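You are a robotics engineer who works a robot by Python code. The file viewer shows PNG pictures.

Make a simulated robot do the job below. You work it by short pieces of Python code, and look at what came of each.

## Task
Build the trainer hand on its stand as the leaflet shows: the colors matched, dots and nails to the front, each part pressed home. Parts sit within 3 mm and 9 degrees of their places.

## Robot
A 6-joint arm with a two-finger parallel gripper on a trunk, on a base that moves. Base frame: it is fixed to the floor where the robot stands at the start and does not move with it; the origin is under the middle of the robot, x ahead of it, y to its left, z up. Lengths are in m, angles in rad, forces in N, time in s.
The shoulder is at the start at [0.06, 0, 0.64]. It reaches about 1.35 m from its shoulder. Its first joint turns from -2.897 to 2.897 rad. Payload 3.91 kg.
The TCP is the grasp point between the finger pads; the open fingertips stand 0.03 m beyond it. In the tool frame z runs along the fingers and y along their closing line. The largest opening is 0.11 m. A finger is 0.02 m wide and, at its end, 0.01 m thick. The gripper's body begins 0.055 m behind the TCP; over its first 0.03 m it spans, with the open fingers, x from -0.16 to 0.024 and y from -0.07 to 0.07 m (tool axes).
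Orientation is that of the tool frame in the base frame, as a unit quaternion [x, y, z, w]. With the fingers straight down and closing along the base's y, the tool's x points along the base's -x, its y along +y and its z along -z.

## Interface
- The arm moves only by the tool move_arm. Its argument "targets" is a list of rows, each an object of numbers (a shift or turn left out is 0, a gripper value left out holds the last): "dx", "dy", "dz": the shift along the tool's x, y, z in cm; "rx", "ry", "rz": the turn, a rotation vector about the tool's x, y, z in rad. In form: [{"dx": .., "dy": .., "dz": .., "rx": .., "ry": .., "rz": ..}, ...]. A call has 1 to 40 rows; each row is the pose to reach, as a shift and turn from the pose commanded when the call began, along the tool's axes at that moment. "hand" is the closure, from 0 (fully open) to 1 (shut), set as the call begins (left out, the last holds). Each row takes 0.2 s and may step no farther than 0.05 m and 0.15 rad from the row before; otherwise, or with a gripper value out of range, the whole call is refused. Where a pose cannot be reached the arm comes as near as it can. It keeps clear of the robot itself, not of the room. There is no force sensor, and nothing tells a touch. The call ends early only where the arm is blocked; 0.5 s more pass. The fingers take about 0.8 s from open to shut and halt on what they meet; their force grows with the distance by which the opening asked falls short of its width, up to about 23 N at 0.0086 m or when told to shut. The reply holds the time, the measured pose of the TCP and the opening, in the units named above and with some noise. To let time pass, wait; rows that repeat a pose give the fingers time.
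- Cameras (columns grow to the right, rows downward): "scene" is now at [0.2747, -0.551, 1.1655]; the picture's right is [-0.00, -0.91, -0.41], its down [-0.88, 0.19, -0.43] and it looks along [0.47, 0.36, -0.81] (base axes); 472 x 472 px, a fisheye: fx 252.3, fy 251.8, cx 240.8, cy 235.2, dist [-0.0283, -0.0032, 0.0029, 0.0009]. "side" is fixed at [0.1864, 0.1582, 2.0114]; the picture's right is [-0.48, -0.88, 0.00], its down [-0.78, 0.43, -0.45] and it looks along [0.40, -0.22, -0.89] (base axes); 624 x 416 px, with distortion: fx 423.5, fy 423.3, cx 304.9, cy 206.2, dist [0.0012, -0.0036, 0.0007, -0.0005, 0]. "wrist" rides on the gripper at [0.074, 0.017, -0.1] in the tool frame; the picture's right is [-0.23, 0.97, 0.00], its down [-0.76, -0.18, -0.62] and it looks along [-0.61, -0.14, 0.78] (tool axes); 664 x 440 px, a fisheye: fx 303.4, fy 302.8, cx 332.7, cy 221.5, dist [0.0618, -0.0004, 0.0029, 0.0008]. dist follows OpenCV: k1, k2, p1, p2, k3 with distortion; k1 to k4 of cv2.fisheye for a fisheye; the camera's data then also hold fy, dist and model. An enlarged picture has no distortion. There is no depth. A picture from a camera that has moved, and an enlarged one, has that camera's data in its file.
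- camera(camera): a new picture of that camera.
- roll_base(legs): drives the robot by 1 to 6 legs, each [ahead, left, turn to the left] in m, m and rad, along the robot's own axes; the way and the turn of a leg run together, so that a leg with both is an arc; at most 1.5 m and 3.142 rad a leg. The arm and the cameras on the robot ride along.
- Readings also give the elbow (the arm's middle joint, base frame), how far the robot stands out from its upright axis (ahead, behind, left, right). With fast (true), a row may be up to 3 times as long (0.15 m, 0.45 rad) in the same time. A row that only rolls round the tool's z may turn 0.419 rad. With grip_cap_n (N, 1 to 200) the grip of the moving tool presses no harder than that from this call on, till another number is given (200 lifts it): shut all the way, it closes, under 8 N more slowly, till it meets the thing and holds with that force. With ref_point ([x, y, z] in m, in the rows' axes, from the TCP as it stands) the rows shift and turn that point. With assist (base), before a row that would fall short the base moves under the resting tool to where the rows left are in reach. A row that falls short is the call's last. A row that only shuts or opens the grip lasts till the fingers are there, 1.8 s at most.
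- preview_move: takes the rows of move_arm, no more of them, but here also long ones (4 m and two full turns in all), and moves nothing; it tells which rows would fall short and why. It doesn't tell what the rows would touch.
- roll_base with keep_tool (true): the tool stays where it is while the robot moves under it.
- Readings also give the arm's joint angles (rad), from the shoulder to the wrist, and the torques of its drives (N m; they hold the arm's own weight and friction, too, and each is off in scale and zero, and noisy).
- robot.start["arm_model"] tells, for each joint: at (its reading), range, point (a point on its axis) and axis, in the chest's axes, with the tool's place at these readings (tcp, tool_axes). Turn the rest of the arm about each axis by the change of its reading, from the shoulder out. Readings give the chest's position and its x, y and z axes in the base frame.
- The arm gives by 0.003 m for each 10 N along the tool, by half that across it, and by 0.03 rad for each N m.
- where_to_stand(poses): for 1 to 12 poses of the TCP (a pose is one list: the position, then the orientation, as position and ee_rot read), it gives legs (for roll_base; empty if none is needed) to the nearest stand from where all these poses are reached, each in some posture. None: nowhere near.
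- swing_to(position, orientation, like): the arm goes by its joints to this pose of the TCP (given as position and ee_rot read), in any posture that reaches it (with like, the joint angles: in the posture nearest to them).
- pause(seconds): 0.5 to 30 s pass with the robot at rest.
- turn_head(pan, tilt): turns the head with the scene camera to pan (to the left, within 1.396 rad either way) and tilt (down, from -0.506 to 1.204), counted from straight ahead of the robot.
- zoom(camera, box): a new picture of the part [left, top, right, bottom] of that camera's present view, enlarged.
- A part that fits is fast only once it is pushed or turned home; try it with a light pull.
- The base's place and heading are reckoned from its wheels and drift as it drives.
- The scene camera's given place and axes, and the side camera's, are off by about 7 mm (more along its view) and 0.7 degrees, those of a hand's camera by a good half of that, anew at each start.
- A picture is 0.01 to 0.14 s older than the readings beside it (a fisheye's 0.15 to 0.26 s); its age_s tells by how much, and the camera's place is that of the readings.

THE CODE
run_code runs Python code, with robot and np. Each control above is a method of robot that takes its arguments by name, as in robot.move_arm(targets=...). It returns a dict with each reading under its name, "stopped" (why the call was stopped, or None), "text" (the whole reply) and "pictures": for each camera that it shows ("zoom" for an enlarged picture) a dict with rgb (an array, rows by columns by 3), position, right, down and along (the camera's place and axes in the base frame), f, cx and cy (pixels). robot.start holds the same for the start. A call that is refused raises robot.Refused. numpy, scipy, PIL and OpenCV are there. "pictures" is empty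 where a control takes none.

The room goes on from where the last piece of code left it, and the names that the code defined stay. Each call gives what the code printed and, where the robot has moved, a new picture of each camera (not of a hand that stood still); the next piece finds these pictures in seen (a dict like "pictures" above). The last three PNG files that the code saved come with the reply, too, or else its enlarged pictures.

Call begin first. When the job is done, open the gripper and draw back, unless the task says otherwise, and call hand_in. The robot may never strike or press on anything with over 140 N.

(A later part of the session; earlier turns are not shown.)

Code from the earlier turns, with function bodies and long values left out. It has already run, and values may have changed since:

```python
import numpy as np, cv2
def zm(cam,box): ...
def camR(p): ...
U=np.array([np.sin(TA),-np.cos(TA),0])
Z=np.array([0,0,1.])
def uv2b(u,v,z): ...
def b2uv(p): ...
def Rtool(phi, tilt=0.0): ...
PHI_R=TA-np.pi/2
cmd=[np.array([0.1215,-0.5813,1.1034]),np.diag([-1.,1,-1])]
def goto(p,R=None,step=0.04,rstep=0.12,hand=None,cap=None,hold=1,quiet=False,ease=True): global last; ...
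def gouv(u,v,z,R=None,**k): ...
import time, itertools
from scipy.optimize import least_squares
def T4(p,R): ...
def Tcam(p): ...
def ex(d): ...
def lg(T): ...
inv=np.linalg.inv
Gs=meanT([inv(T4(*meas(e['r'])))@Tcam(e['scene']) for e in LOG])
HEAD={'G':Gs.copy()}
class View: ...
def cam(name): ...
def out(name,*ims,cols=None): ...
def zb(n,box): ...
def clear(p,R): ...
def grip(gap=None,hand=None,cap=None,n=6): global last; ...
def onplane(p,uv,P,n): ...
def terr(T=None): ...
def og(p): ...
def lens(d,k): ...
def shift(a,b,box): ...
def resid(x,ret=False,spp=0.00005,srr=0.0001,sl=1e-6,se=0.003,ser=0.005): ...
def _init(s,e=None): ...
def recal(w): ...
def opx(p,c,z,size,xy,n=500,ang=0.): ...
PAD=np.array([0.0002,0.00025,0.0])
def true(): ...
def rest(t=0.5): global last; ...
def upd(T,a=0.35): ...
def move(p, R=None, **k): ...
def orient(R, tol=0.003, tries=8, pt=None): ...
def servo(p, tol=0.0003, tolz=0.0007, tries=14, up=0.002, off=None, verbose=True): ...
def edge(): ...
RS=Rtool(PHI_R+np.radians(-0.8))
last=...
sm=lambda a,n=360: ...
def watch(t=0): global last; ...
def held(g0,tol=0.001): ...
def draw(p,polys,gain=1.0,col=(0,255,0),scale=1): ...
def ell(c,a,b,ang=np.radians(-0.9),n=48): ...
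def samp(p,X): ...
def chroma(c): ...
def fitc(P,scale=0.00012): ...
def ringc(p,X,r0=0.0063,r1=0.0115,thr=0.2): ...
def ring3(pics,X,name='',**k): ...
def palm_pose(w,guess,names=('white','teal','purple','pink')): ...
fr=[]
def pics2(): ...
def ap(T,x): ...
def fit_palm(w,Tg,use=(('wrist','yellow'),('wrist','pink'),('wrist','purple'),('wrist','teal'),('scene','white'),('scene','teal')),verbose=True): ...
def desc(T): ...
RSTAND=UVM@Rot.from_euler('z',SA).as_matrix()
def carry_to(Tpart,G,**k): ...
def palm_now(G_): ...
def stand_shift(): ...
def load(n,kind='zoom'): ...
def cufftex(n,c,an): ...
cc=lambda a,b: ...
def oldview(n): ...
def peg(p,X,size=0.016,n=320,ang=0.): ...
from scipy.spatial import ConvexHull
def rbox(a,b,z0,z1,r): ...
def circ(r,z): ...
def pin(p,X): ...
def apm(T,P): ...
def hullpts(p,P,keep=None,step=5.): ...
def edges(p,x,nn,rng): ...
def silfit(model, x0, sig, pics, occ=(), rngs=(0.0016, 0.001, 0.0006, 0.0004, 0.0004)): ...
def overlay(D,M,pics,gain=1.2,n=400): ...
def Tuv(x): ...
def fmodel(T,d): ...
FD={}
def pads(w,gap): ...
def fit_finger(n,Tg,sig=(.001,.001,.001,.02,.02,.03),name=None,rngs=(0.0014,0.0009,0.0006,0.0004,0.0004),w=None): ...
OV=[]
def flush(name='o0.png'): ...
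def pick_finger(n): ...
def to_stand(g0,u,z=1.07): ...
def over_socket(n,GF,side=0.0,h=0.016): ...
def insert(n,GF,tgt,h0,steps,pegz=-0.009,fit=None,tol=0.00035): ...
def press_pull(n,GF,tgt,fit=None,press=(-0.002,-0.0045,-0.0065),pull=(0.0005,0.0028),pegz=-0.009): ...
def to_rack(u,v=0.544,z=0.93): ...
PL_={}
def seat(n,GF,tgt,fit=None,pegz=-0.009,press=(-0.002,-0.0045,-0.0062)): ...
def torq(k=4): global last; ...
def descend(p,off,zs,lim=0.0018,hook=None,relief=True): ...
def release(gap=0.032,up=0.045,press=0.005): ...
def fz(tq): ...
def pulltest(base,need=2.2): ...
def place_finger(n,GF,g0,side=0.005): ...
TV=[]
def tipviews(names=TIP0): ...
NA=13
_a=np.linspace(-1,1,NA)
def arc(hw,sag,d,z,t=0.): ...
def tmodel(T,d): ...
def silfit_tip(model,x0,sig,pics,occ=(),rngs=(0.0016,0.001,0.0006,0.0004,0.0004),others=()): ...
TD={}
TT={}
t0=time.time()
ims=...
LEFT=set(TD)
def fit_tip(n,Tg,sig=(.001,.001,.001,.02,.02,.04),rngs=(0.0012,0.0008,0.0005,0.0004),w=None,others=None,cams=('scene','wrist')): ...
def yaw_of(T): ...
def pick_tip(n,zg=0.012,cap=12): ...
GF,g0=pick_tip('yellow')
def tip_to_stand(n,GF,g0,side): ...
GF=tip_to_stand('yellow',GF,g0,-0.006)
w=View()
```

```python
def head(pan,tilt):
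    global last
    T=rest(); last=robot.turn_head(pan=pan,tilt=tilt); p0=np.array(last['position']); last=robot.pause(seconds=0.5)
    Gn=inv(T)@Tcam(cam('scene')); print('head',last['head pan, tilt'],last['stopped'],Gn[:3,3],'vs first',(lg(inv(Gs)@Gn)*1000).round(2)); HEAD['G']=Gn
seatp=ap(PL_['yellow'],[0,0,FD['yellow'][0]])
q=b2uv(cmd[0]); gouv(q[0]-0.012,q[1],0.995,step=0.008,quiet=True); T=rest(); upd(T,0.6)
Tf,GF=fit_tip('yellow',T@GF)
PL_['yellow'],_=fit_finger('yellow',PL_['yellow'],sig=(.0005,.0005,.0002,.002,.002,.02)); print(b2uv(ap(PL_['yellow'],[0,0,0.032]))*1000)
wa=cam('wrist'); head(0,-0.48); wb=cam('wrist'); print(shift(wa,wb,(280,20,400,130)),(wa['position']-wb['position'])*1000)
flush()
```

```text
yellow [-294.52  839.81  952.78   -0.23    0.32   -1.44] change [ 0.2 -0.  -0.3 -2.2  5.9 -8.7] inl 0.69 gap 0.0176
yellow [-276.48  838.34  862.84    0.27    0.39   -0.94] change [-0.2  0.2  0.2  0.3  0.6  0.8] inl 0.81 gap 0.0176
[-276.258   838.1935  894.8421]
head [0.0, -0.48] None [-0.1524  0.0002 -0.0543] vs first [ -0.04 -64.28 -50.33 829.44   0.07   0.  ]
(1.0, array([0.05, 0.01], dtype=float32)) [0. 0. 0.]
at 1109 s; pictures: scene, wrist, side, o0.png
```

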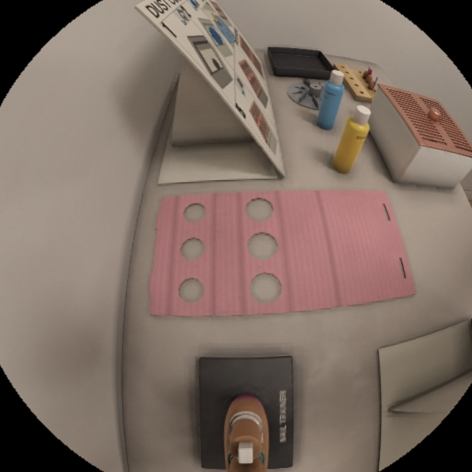

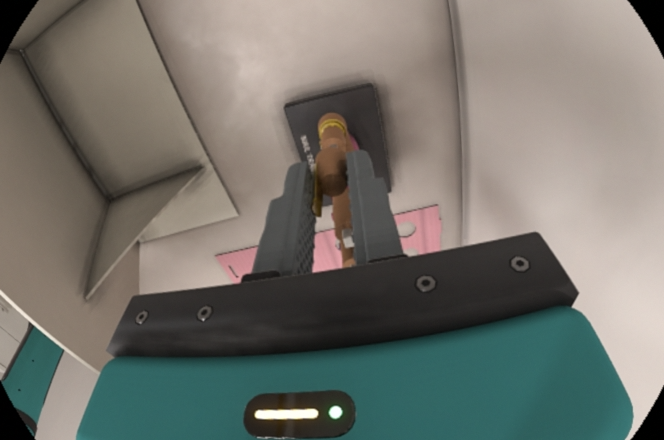

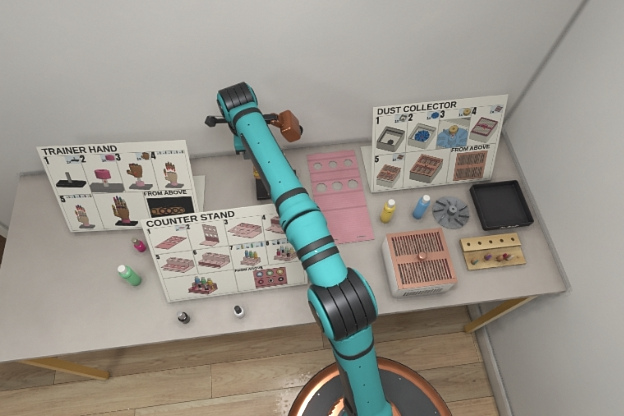

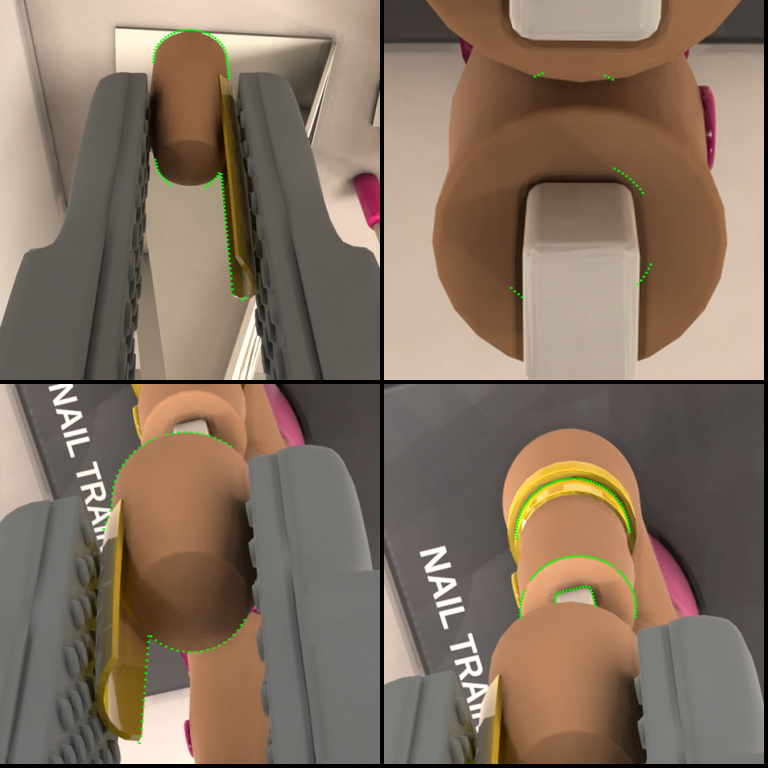

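```python
def insert_tip(n,GF,seatp,side):
    off=GF[:3,3]; T=true()
    move(seatp+Z*0.018+U*side-T[:3,:3]@off,step=0.006); T=rest(); upd(T)
    servo(seatp+Z*0.0145,off=off,tol=0.0008,tolz=0.001)
    servo(seatp+Z*0.0113,off=off,tol=0.0003,tolz=0.0007,tries=30); base=fz(torq(6)); print('base',base)
    pic=lambda:fr.append(zb('wrist',[280,100,390,230]))
    pic(); ok=descend(seatp,off,[0.008,0.006,0.003,0.001],lim=0.002,hook=pic)
    return ok,base
fr=[]; seatp=uv2b(-0.2762,0.83835,0.89465)
ok,base=insert_tip('yellow',GF,seatp,-0.004); print(ok)
out('o0.png',*[sm(a,310) for a in fr])
```

```text
servo 0 err uvz [-0.49  0.13  0.13]
servo 1 err uvz [ 0.14  0.17 -0.36]
base 0.6884851308331401
aim 8.0 at [ 0.16 -0.07  8.2 ] lag 0.20 gap 0.0176 Fz 1.0 side N [0.3 0.9]
aim 6.0 at [ 0.35 -0.19  6.95] lag 0.94 gap 0.0176 Fz 1.9 side N [1.7 0.5]
aim 3.0 at [ 0.23 -0.21  4.85] lag 1.85 gap 0.0176 Fz 5.3 side N [0.8 0.2]
aim 1.0 at [ 0.23 -0.17  4.05] lag 3.05 gap 0.0176 Fz 7.2 side N [0.3 0.2]
False
at 1126 s; pictures: scene, wrist, side, o0.png
```

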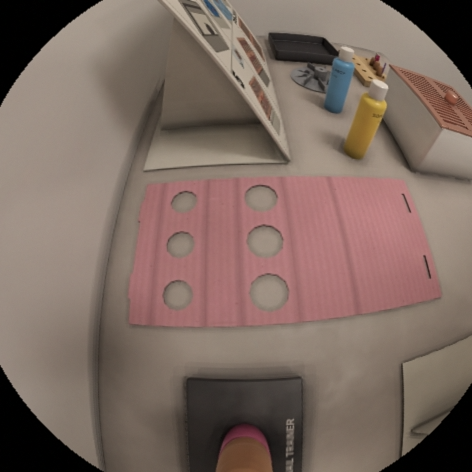

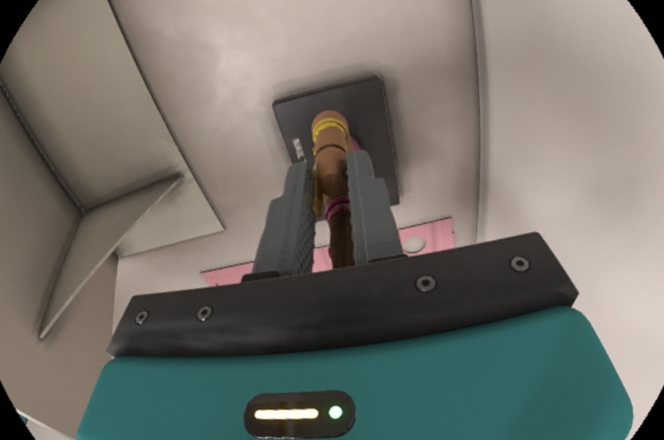

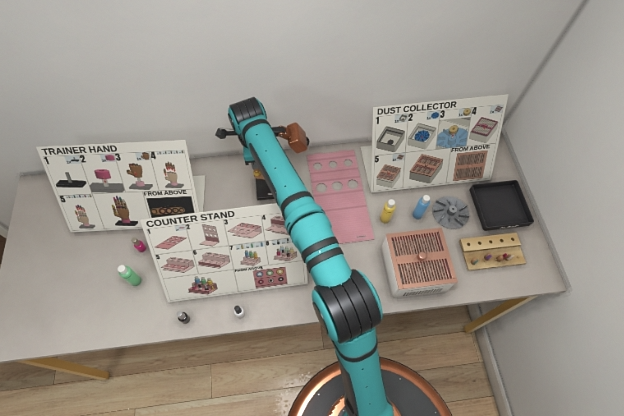

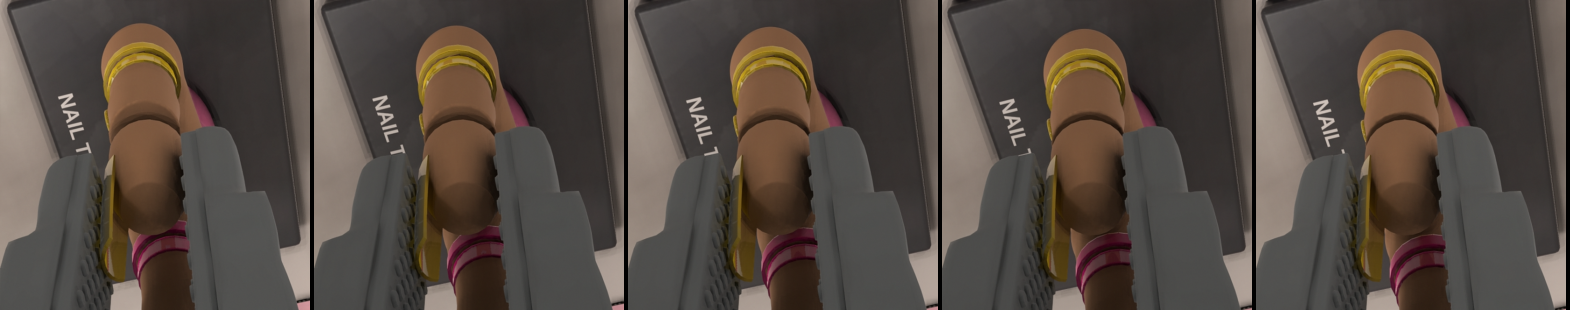

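```python
print(torq(6), terr())
w=View(); Tf,G2=fit_tip('yellow',w.T@GF,cams=('wrist',),sig=(.0005,.0005,.0005,.02,.02,.04)); OV.clear()
a_=w.zs('wrist',seatp+Z*0.005,0.035)
b_=zm('side',[215,100,315,200]); c_=zm('scene',[160,330,302,472])
out('o0.png',a_['rgb'],b_['rgb']); out('o1.png',c_['rgb'],zb('wrist',[270,170,410,290]))
```

```text
[ -1.0867 -40.85     2.0567 -19.1983  -0.345   -0.1333  -0.0217] [ 0.02 -0.67  3.22  0.19 -3.97  2.07]
yellow [-275.94  838.13  898.66   -0.29    0.36   -1.17] change [ 0.   0.  -0.  -2.4  0.6  4.7] inl 0.94 gap 0.0176
at 1129 s; pictures: scene, wrist, side, o0.png, o1.png
```

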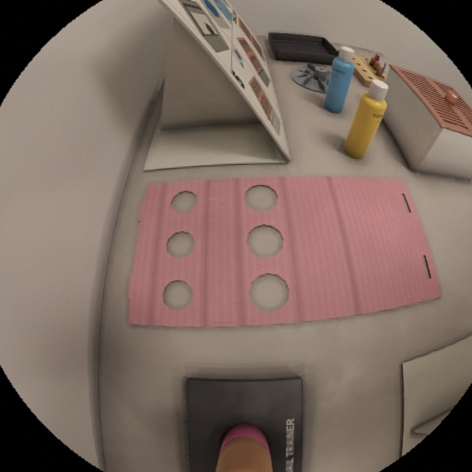

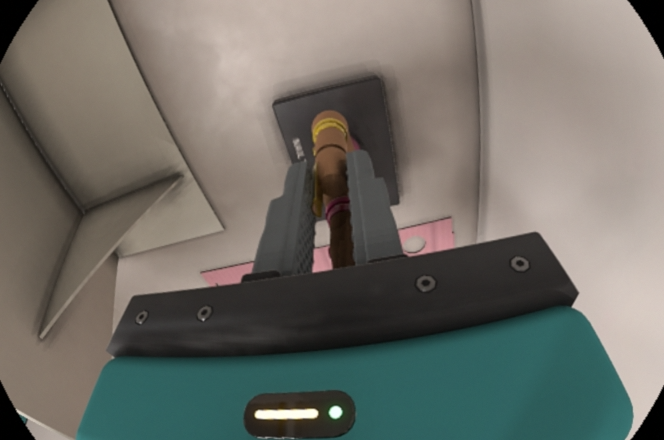

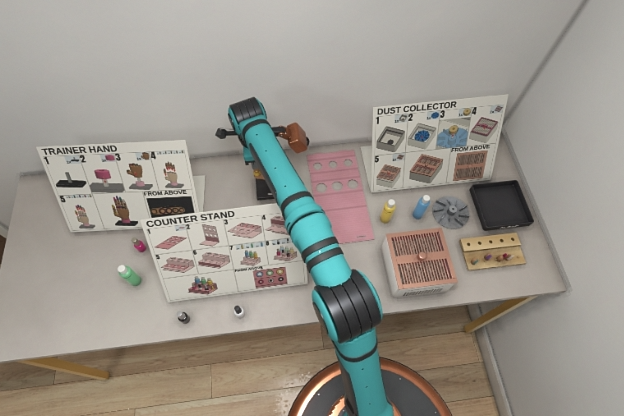

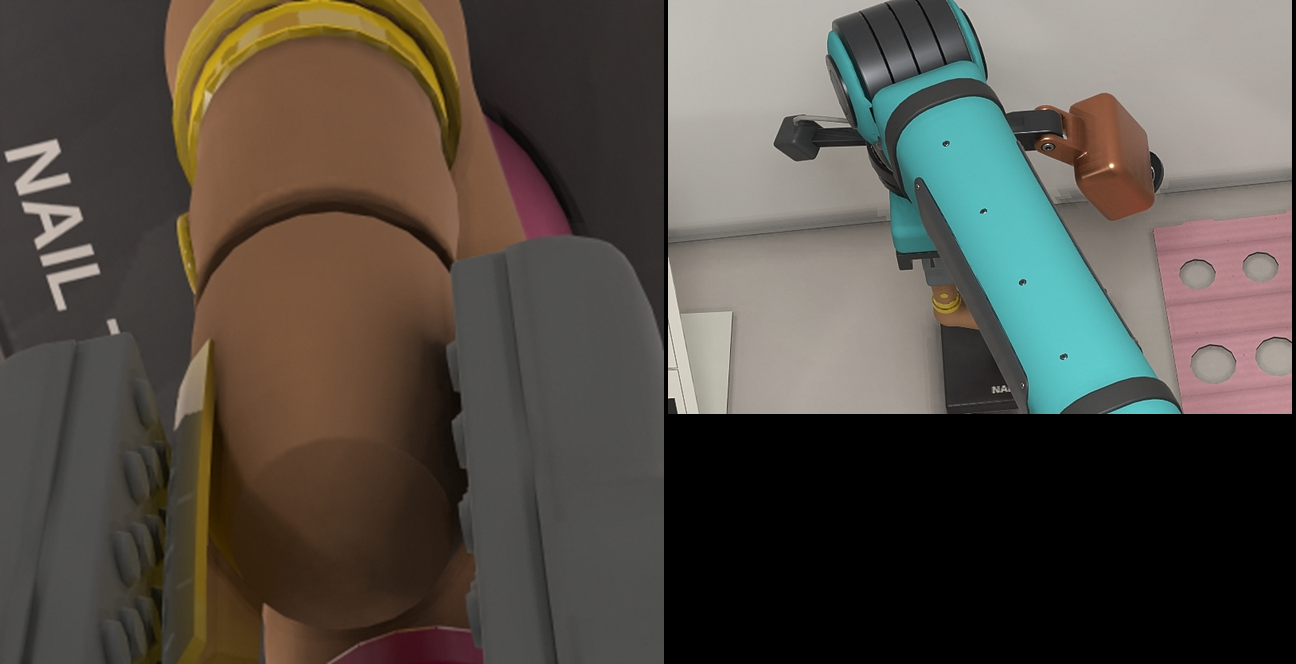

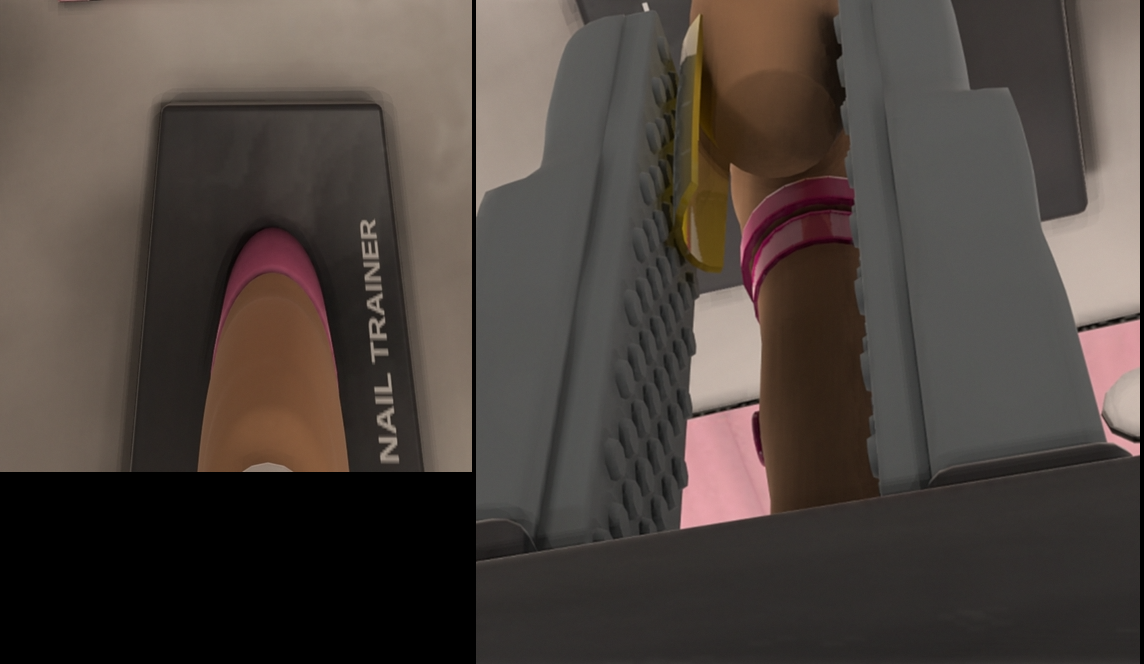

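```python
fr=[]; pic=lambda:fr.append(zb('wrist',[280,100,390,230]))
off=GF[:3,3]
descend(seatp,off,[-0.0005,-0.002,-0.0035,-0.005],lim=0.0062,hook=pic)
w=View(); Tf,G2=fit_tip('yellow',w.T@GF,cams=('wrist',),sig=(.0005,.0005,.001,.02,.02,.04)); OV.clear()
out('o0.png',*[sm(a,380) for a in fr])
```

```text
aim -0.5 at [ 0.21 -0.34  3.47] lag 3.96 gap 0.0176 Fz 7.7 side N [ 0.8 -3.3]
aim -2.0 at [ 0.2  -0.31  1.48] lag 3.49 gap 0.0176 Fz 6.9 side N [ 0.6 -1. ]
aim -3.5 at [ 0.11 -0.18 -0.41] lag 3.10 gap 0.0176 Fz 6.5 side N [-1.8 -0.4]
aim -5.0 at [ 0.05 -0.21 -0.59] lag 4.41 gap 0.0176 Fz 10.6 side N [-1.5 -0.8]
yellow [-275.95  838.03  894.03   -0.48   -0.18   -1.35] change [ 0.1  0.  -0.  -6.5 -6.   2.1] inl 0.97 gap 0.0176
at 1135 s; pictures: scene, wrist, side, o0.png
```

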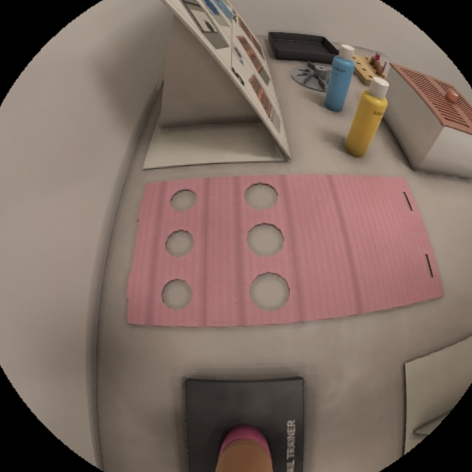

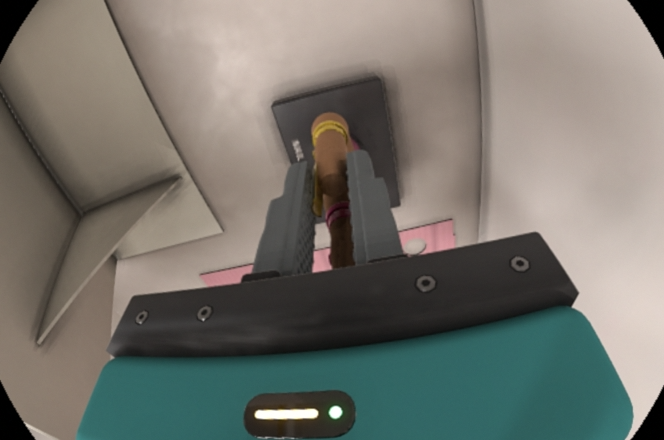

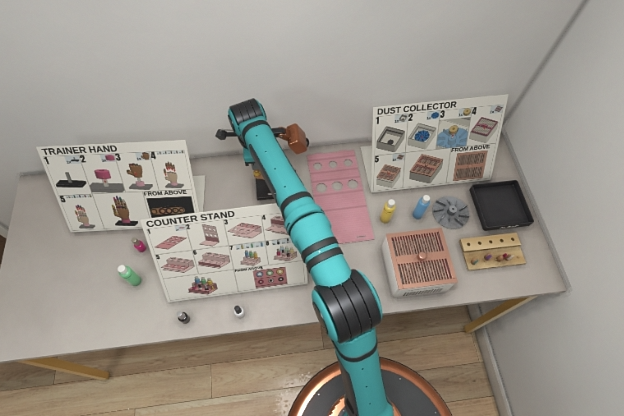

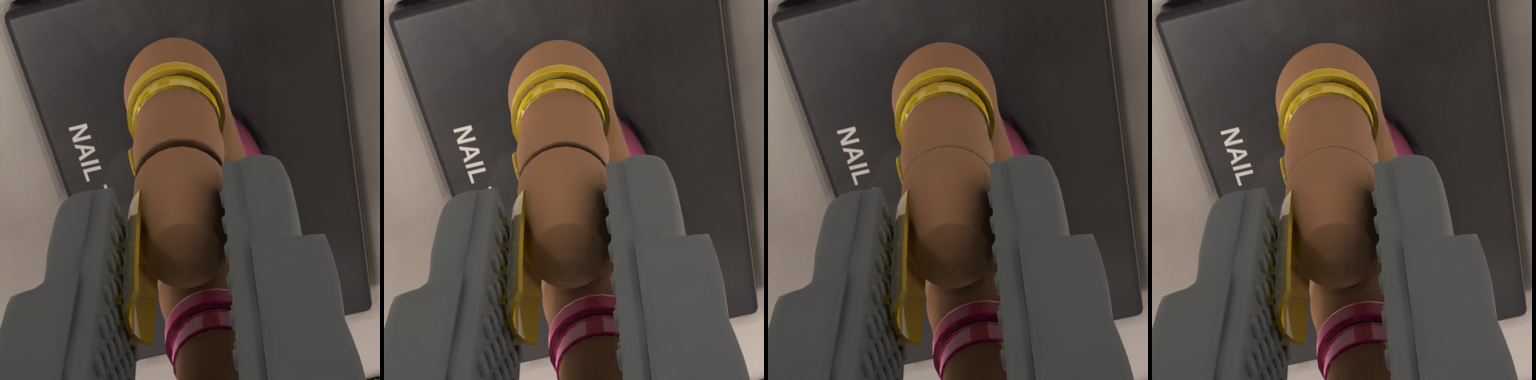

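```python
descend(seatp,off,[-0.006],lim=0.03)
ok=pulltest(base,need=1.8); print(ok)
assert ok is not False
release(gap=0.03,up=0.02,press=0.005)
w=View(); a_=w.zs('wrist',seatp+Z*0.005,0.06)
goto(cmd[0]+Z*0.06,step=0.008,quiet=True)
head(0,0.35)
TP_={}
TP_['yellow'],_=fit_tip('yellow',T4(seatp-Z*0.0005,RSTAND),cams=('wrist',),sig=(.0005,.0005,.0005,.01,.01,.04)); flush()
out('o1.png',a_['rgb'])
```

```text
aim -6.0 at [-0.05 -0.24 -0.59] lag 5.41 gap 0.0176 Fz 11.8 side N [-2.3 -0.4]
aim 1.1 at [-0.03  0.27  0.01] lag -1.09 gap 0.0176 Fz -0.4 side N [-2.7  1.8]
   pull 1.8 N, rise 0.03 mm
aim -1.0 at [ 0.15 -0.16  0.03] lag 1.03 gap 0.0176 Fz 5.1 side N [ 0.2 -3.2]
aim 1.5 at [0.13 0.23 0.16] lag -1.34 gap 0.0176 Fz -4.3 side N [-0.8  0.7]
   pull 5.2 N, rise 0.16 mm
aim -1.0 at [ 0.23 -0.12  0.17] lag 1.17 gap 0.0176 Fz 0.2 side N [ 0.2 -3.3]
True
aim -5.0 at [-0.21  0.07 -0.12] lag 4.88 gap 0.0176 Fz 7.0 side N [-2.1 -1.3]
aim -1.5 at [-0.25  0.65 -0.1 ] lag 1.40 gap 0.0176 Fz -1.2 side N [-2.8  5.1]
t=1154.4 uvz [-0.2762  0.8384  0.9362] err(mm uvz) [-1.1508  0.6336  0.7536] rot err [ 0.0004 -0.0011  0.0024] gap 0.0294 stopped None
head [0.0, 0.349] None [-0.0747  0.0002 -0.0291] vs first [-0.05  0.05  0.01  0.25  0.08 -0.03]
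yellow [-275.98  838.19  894.35   -0.11   -0.17   -0.04] change [ 0.2 -0.1  0.2 -1.8 -2.9 15. ] inl 0.78 gap 0.0294
at 1161 s; pictures: scene, wrist, side, o0.png, o1.png
```

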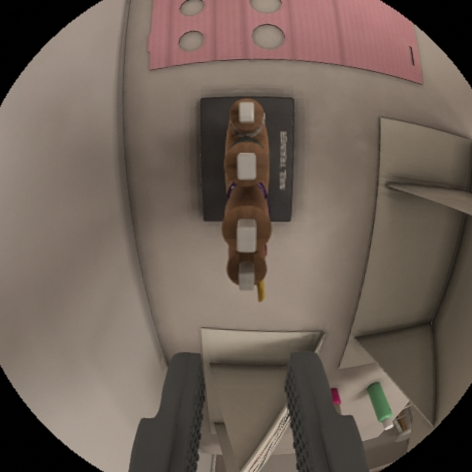

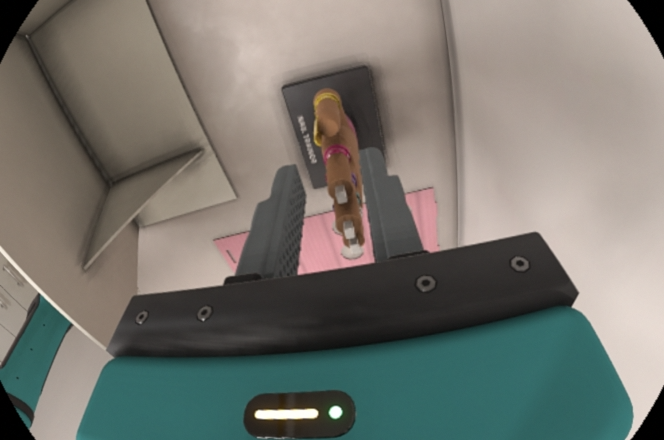

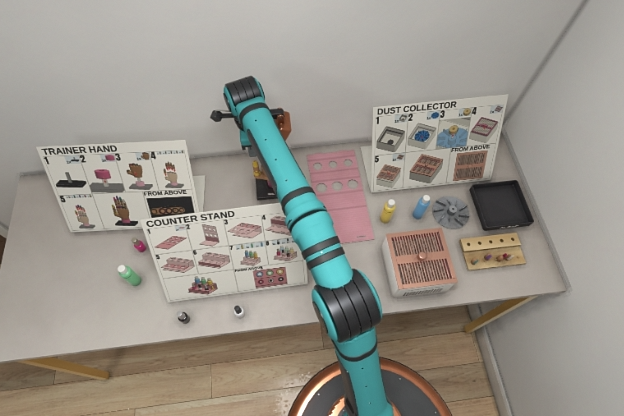

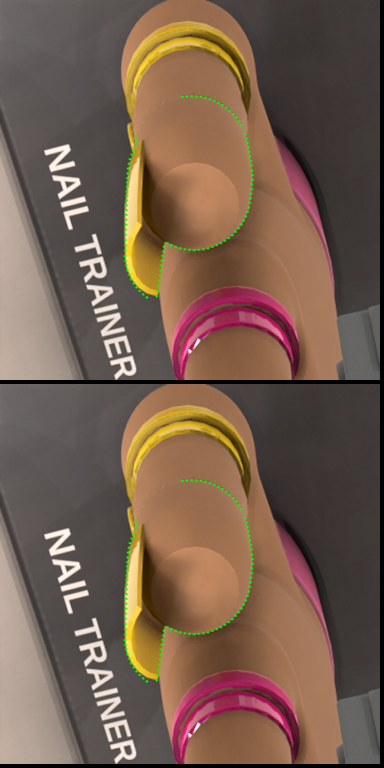

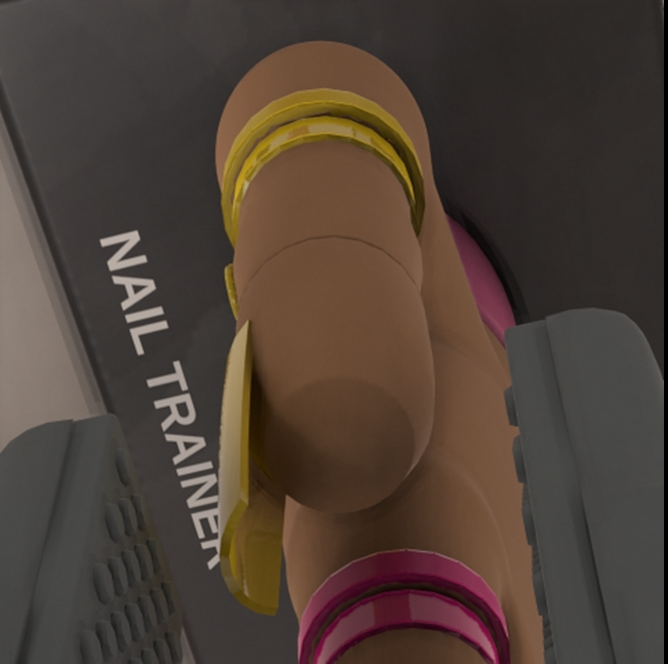

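```python
to_rack(0.46,v=0.50,z=0.94)
TT['white']=Tuv(list(b2uv(TT['white'][:3,3]))+[0,0,np.radians(-0.7)])
GF,g0=pick_tip('white',zg=0.011); flush()
```

```text
t=1173.8 uvz [0.4701 0.4855 0.8925] err(mm uvz) [ 0.9112 -1.1889  2.5   ] rot err [ 0.0017  0.0011 -0.0042] gap 0.0294 stopped None
orient 0 [-1.8  2.1 -2. ]
white [469.4  487.22 767.46  -0.01  -0.02  -0.33] change [ 0.2 -0.   0.1 -0.2 -0.3  6.5] inl 0.88 gap 0.0294
servo 0 err uvz [ 0.05 -0.31 -0.52]
servo 2 err uvz [-0.2   0.34 -0.52]
t=1186.3 uvz [0.4696 0.4872 0.8079] err(mm uvz) [0.4488 0.0954 0.9119] rot err [-0.0028  0.0005 -0.0014] gap 0.014 stopped None
white [468.81 487.05 767.77  -2.56   2.13   1.85] change [  0.1   0.6   0.3 -44.1  38.   37.2] inl 0.75 gap 0.014
white [467.76 486.95 780.13  -2.73   1.83  -0.15] change [  0.1   0.1  -0.   -3.   -5.1 -35. ] inl 0.67 gap 0.014
at 1189 s; pictures: scene, wrist, side, o0.png
```

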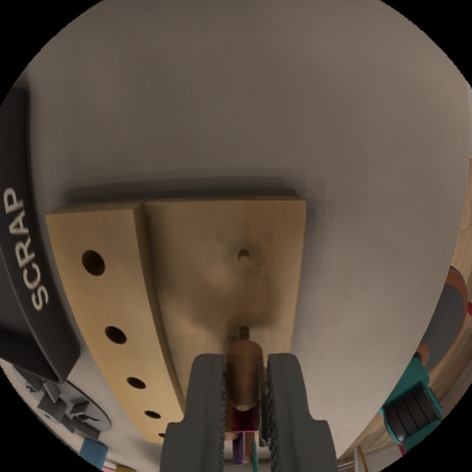

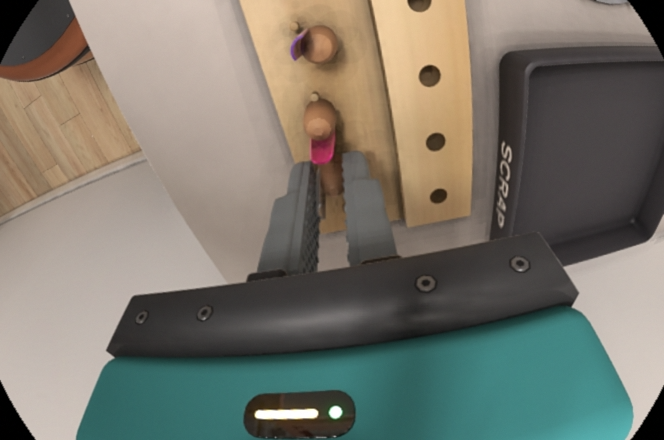

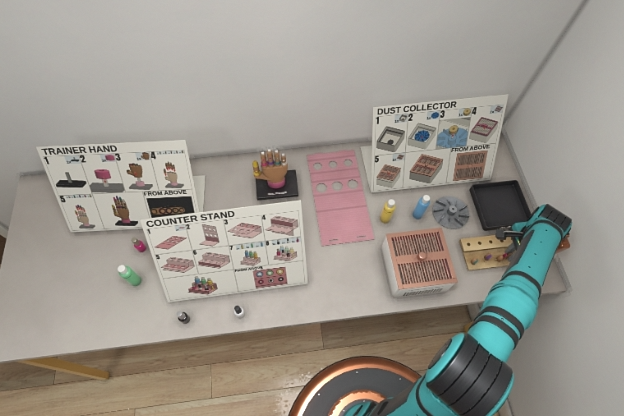

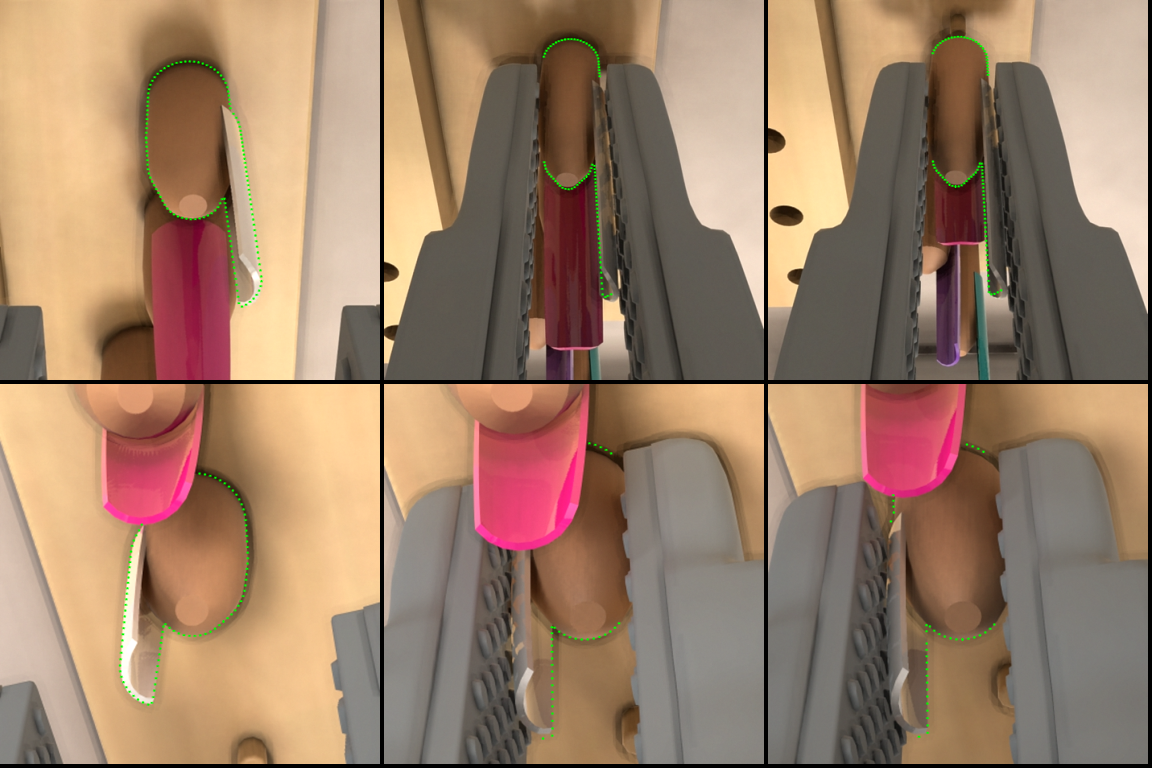

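```python
GF=tip_to_stand('white',GF,g0,0.005)
seatp=ap(PL_['white'],[0,0,FD['white'][0]]); print(b2uv(seatp))
T=true(); move(seatp+Z*0.045+U*0.005-T[:3,:3]@GF[:3,3],step=0.008); T=rest(); upd(T); Tf,GF=fit_tip('white',T@GF)
flush()
```

```text
white [-182.61  837.08 1049.93   -3.13   -0.39    0.33] change [  0.4  -0.   -0.1  -5.7 -45.    7.5] inl 0.75 gap 0.014
white [-182.56  837.06 1049.9    -3.18   -0.58    0.4 ] change [-0.   0.  -0.  -0.8 -3.2  1.1] inl 0.75 gap 0.014
orient 0 [-2.2 -2.9 -1.7]
white [-183.28  838.56 1050.26   -0.13   -0.24   -1.08] change [-0.  -0.  -0.  -0.1 -1.3 -1.5] inl 0.76 gap 0.014
[-0.1882  0.8371  0.9407]
white [-184.42  837.4   986.56   -0.26   -0.34   -1.06] change [-0.  -0.  -0.  -2.1 -1.8  0.4] inl 0.79 gap 0.014
at 1215 s; pictures: scene, wrist, side, o0.png
```

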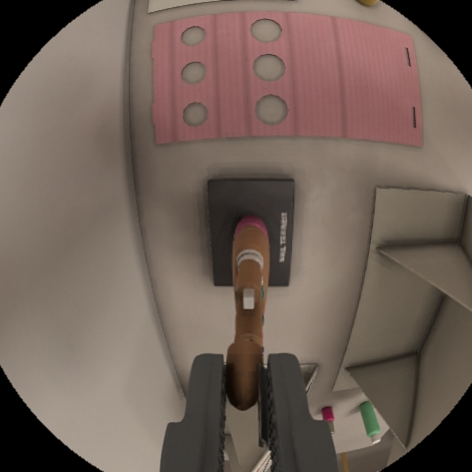

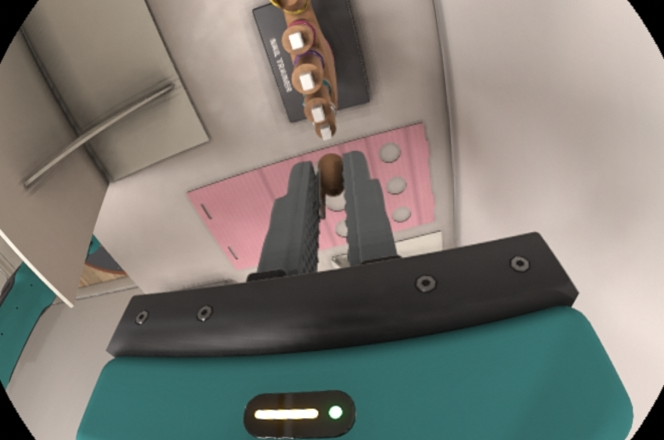

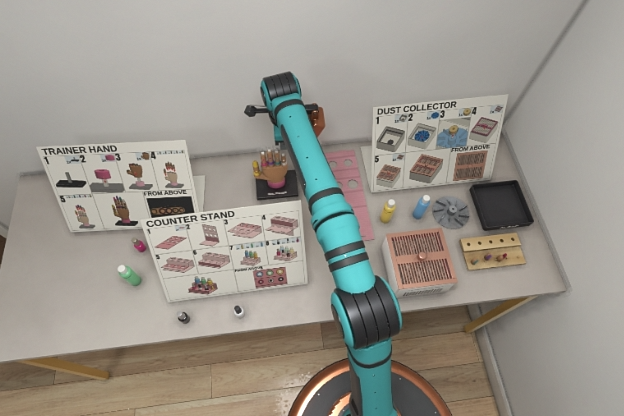

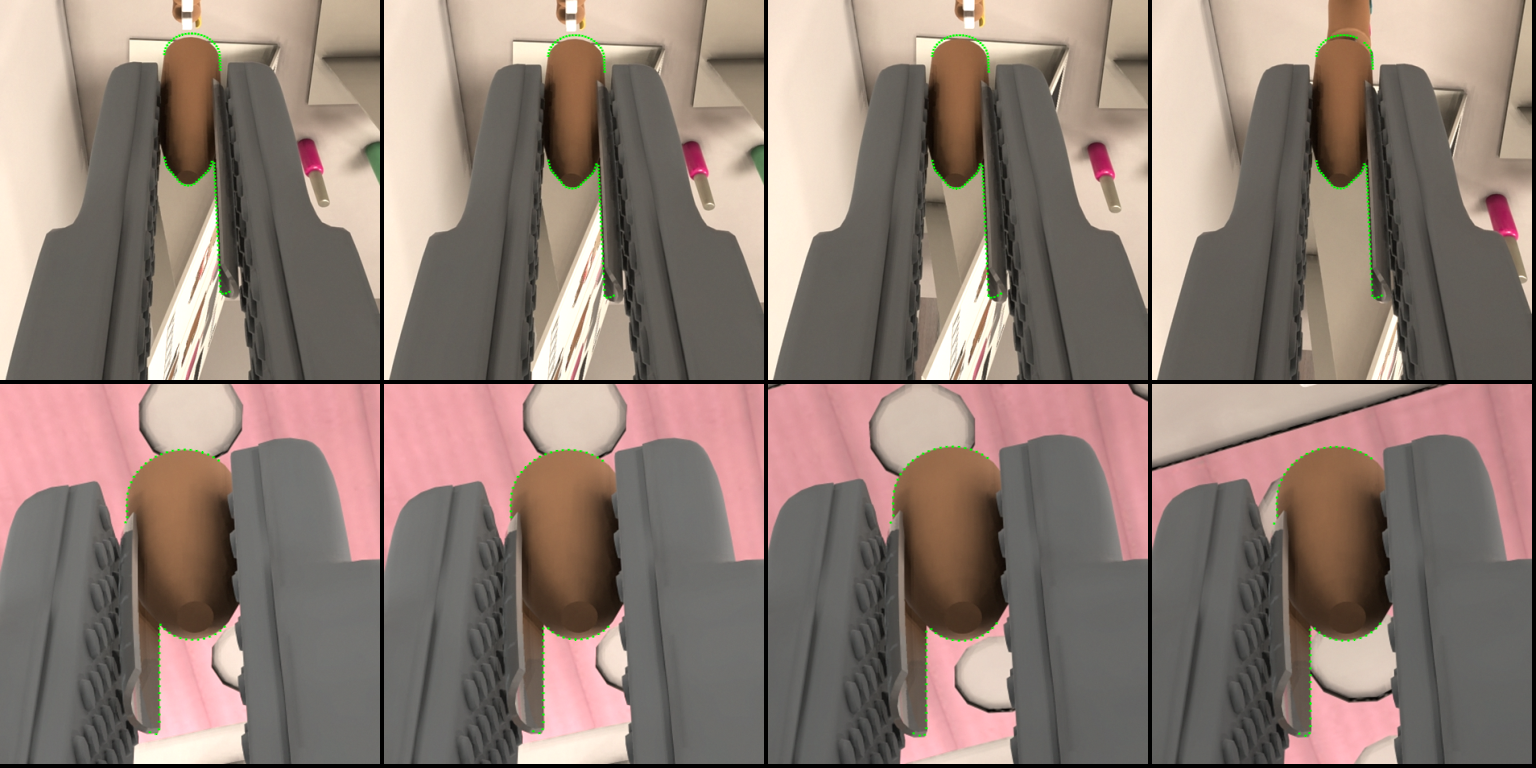

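```python
def shift_model(n,dz):
    d=TD[n].copy(); d[[5,6,7]]-=dz; TD[n]=d
ZM={n:0. for n in TD}
def tmodel2(T,d,zb):
    M=tmodel(T,d); B=M[0][0].copy(); B[:96]+=T[:3,2]*zb; return [(B,None),M[1]]
def fit_tip2(n,Tg,w=None):
    w=w or View(); c=ap(Tg,[0,0,0.02]); pics=[w.zs('scene',c,0.052),w.zs('wrist',c,0.042)]
    S_=T4([0,0,0.018],np.eye(3)); pose=lambda x:Tg@S_@ex(x[:6])@inv(S_); md=lambda x:tmodel2(pose(x),TD[n],x[6])
    x,inl,D=silfit_tip(md,[0,0,0,0,0,0,0.0006],(.001,.001,.001,.02,.02,.04,.0004),pics,occ=pads(w,last['finger_gap']),rngs=(0.0012,0.0008,0.0005,0.0004)); T=pose(x)
    print(n,desc(T),'change',(x*1000).round(2),'inl %.2f'%inl,'gap',last['finger_gap'])
    OV.extend(overlay(D,md(x),pics,gain=1.5,n=380)); return inv(w.T)@T,x[6]
T=true(); move(T[:3,3]+U*0.02,step=0.008); T=rest(); upd(T)
GF,zb_=fit_tip2('white',T@GF); GF,zb_=fit_tip2('white',T@GF); flush()
```

```text
white [-163.92  837.32  986.82   -0.04    0.7    -1.34] change [-0.11  0.04 -0.04  3.46 18.15 -4.8   0.92] inl 0.91 gap 0.014
white [-163.93  837.35  986.84   -0.      0.86   -1.34] change [0.04 0.01 0.01 0.61 2.83 0.08 0.93] inl 0.92 gap 0.014
at 1217 s; pictures: scene, wrist, side, o0.png
```

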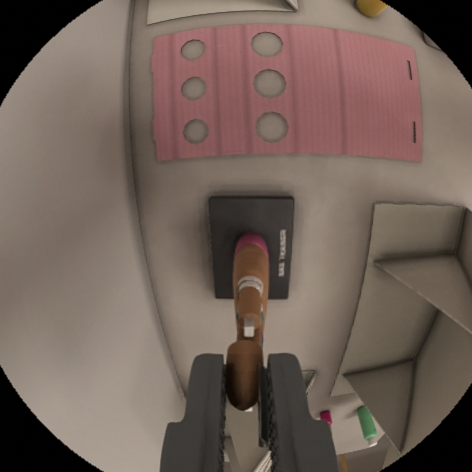

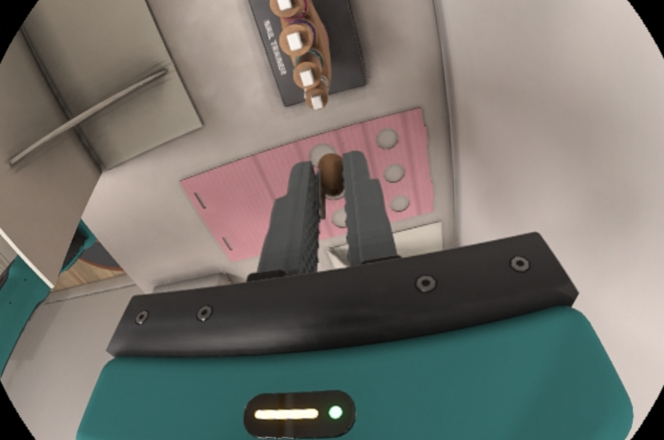

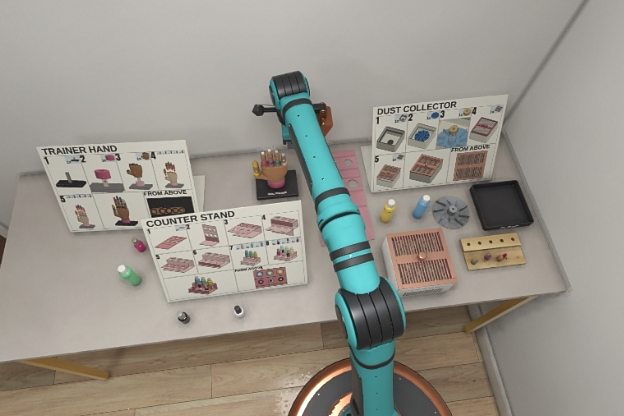

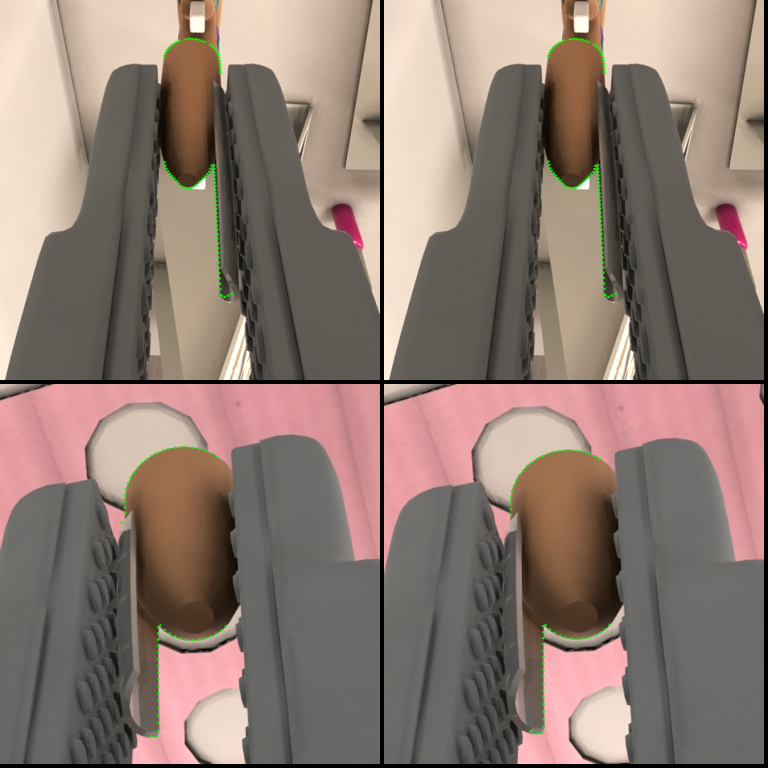

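```python
def push_tip(seatp,off,base,Fmax=10.5):
    a=0.008
    for i in range(14):
        descend(seatp,off,[a],lim=0.03); F=fz(torq(3))-base; T=true(); z=(T[:3,3]+T[:3,:3]@off-seatp)[2]; fr.append(zb('wrist',[280,100,390,230]))
        if z>0.0068 and F>5.5: print('stalled at the mouth'); return False,z
        if F>Fmax or z-a>0.0068: break
        a-=0.002 if z>0.0012 and F<8 else 0.0013
    print('stopped at %.2f mm with %.1f N'%(z*1000,F)); return z<0.0005,z
def put_tip(n,GF,zb_,side):
    seatp=ap(PL_[n],[0,0,FD[n][0]]); off=ap(GF,[0,0,zb_]); T=true()
    move(seatp+Z*0.018+U*side-T[:3,:3]@off,step=0.006); T=rest(); upd(T)
    servo(seatp+Z*0.0145,off=off,tol=0.0008,tolz=0.001)
    servo(seatp+Z*0.0113,off=off,tol=0.0003,tolz=0.0007,tries=30); base=fz(torq(6)); print('base',base)
    fr.clear(); ok,z=push_tip(seatp,off,base)
    k=np.linspace(0,len(fr)-1,5).round().astype(int); out('o1.png',*[sm(fr[i],310) for i in k]); out('o2.png',zb('scene',[190,280,300,400]))
    return ok,base,seatp,off
ok,base,seatp,off=put_tip('white',GF,zb_,0.004); print(ok)
```

```text
servo 0 err uvz [-0.58 -0.01 -0.82]
servo 5 err uvz [-0.14 -0.05  0.28]
base 2.418898982840286
aim 8.0 at [0.09 0.07 7.59] lag -0.41 gap 0.014 Fz 3.5 side N [0.3 1.3]
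aim 6.0 at [0.11 0.03 6.32] lag 0.31 gap 0.014 Fz 4.9 side N [0.6 1.1]
aim 4.0 at [ 0.09 -0.21  5.57] lag 1.56 gap 0.014 Fz 7.5 side N [ 0.4 -1.4]
aim 2.0 at [ 0.08 -0.05  4.24] lag 2.24 gap 0.014 Fz 9.5 side N [ 0.5 -0.1]
aim 0.0 at [0.   0.19 1.3 ] lag 1.31 gap 0.014 Fz 8.2 side N [0.3 3.3]
aim -2.0 at [ 0.1  -0.05 -0.18] lag 1.81 gap 0.014 Fz 10.7 side N [0.7 0.1]
aim -3.3 at [-0.04 -0.07 -0.23] lag 3.07 gap 0.014 Fz 12.9 side N [-1. -1.]
stopped at -0.33 mm with 10.6 N
True
at 1256 s; pictures: scene, wrist, side, o1.png, o2.png
```

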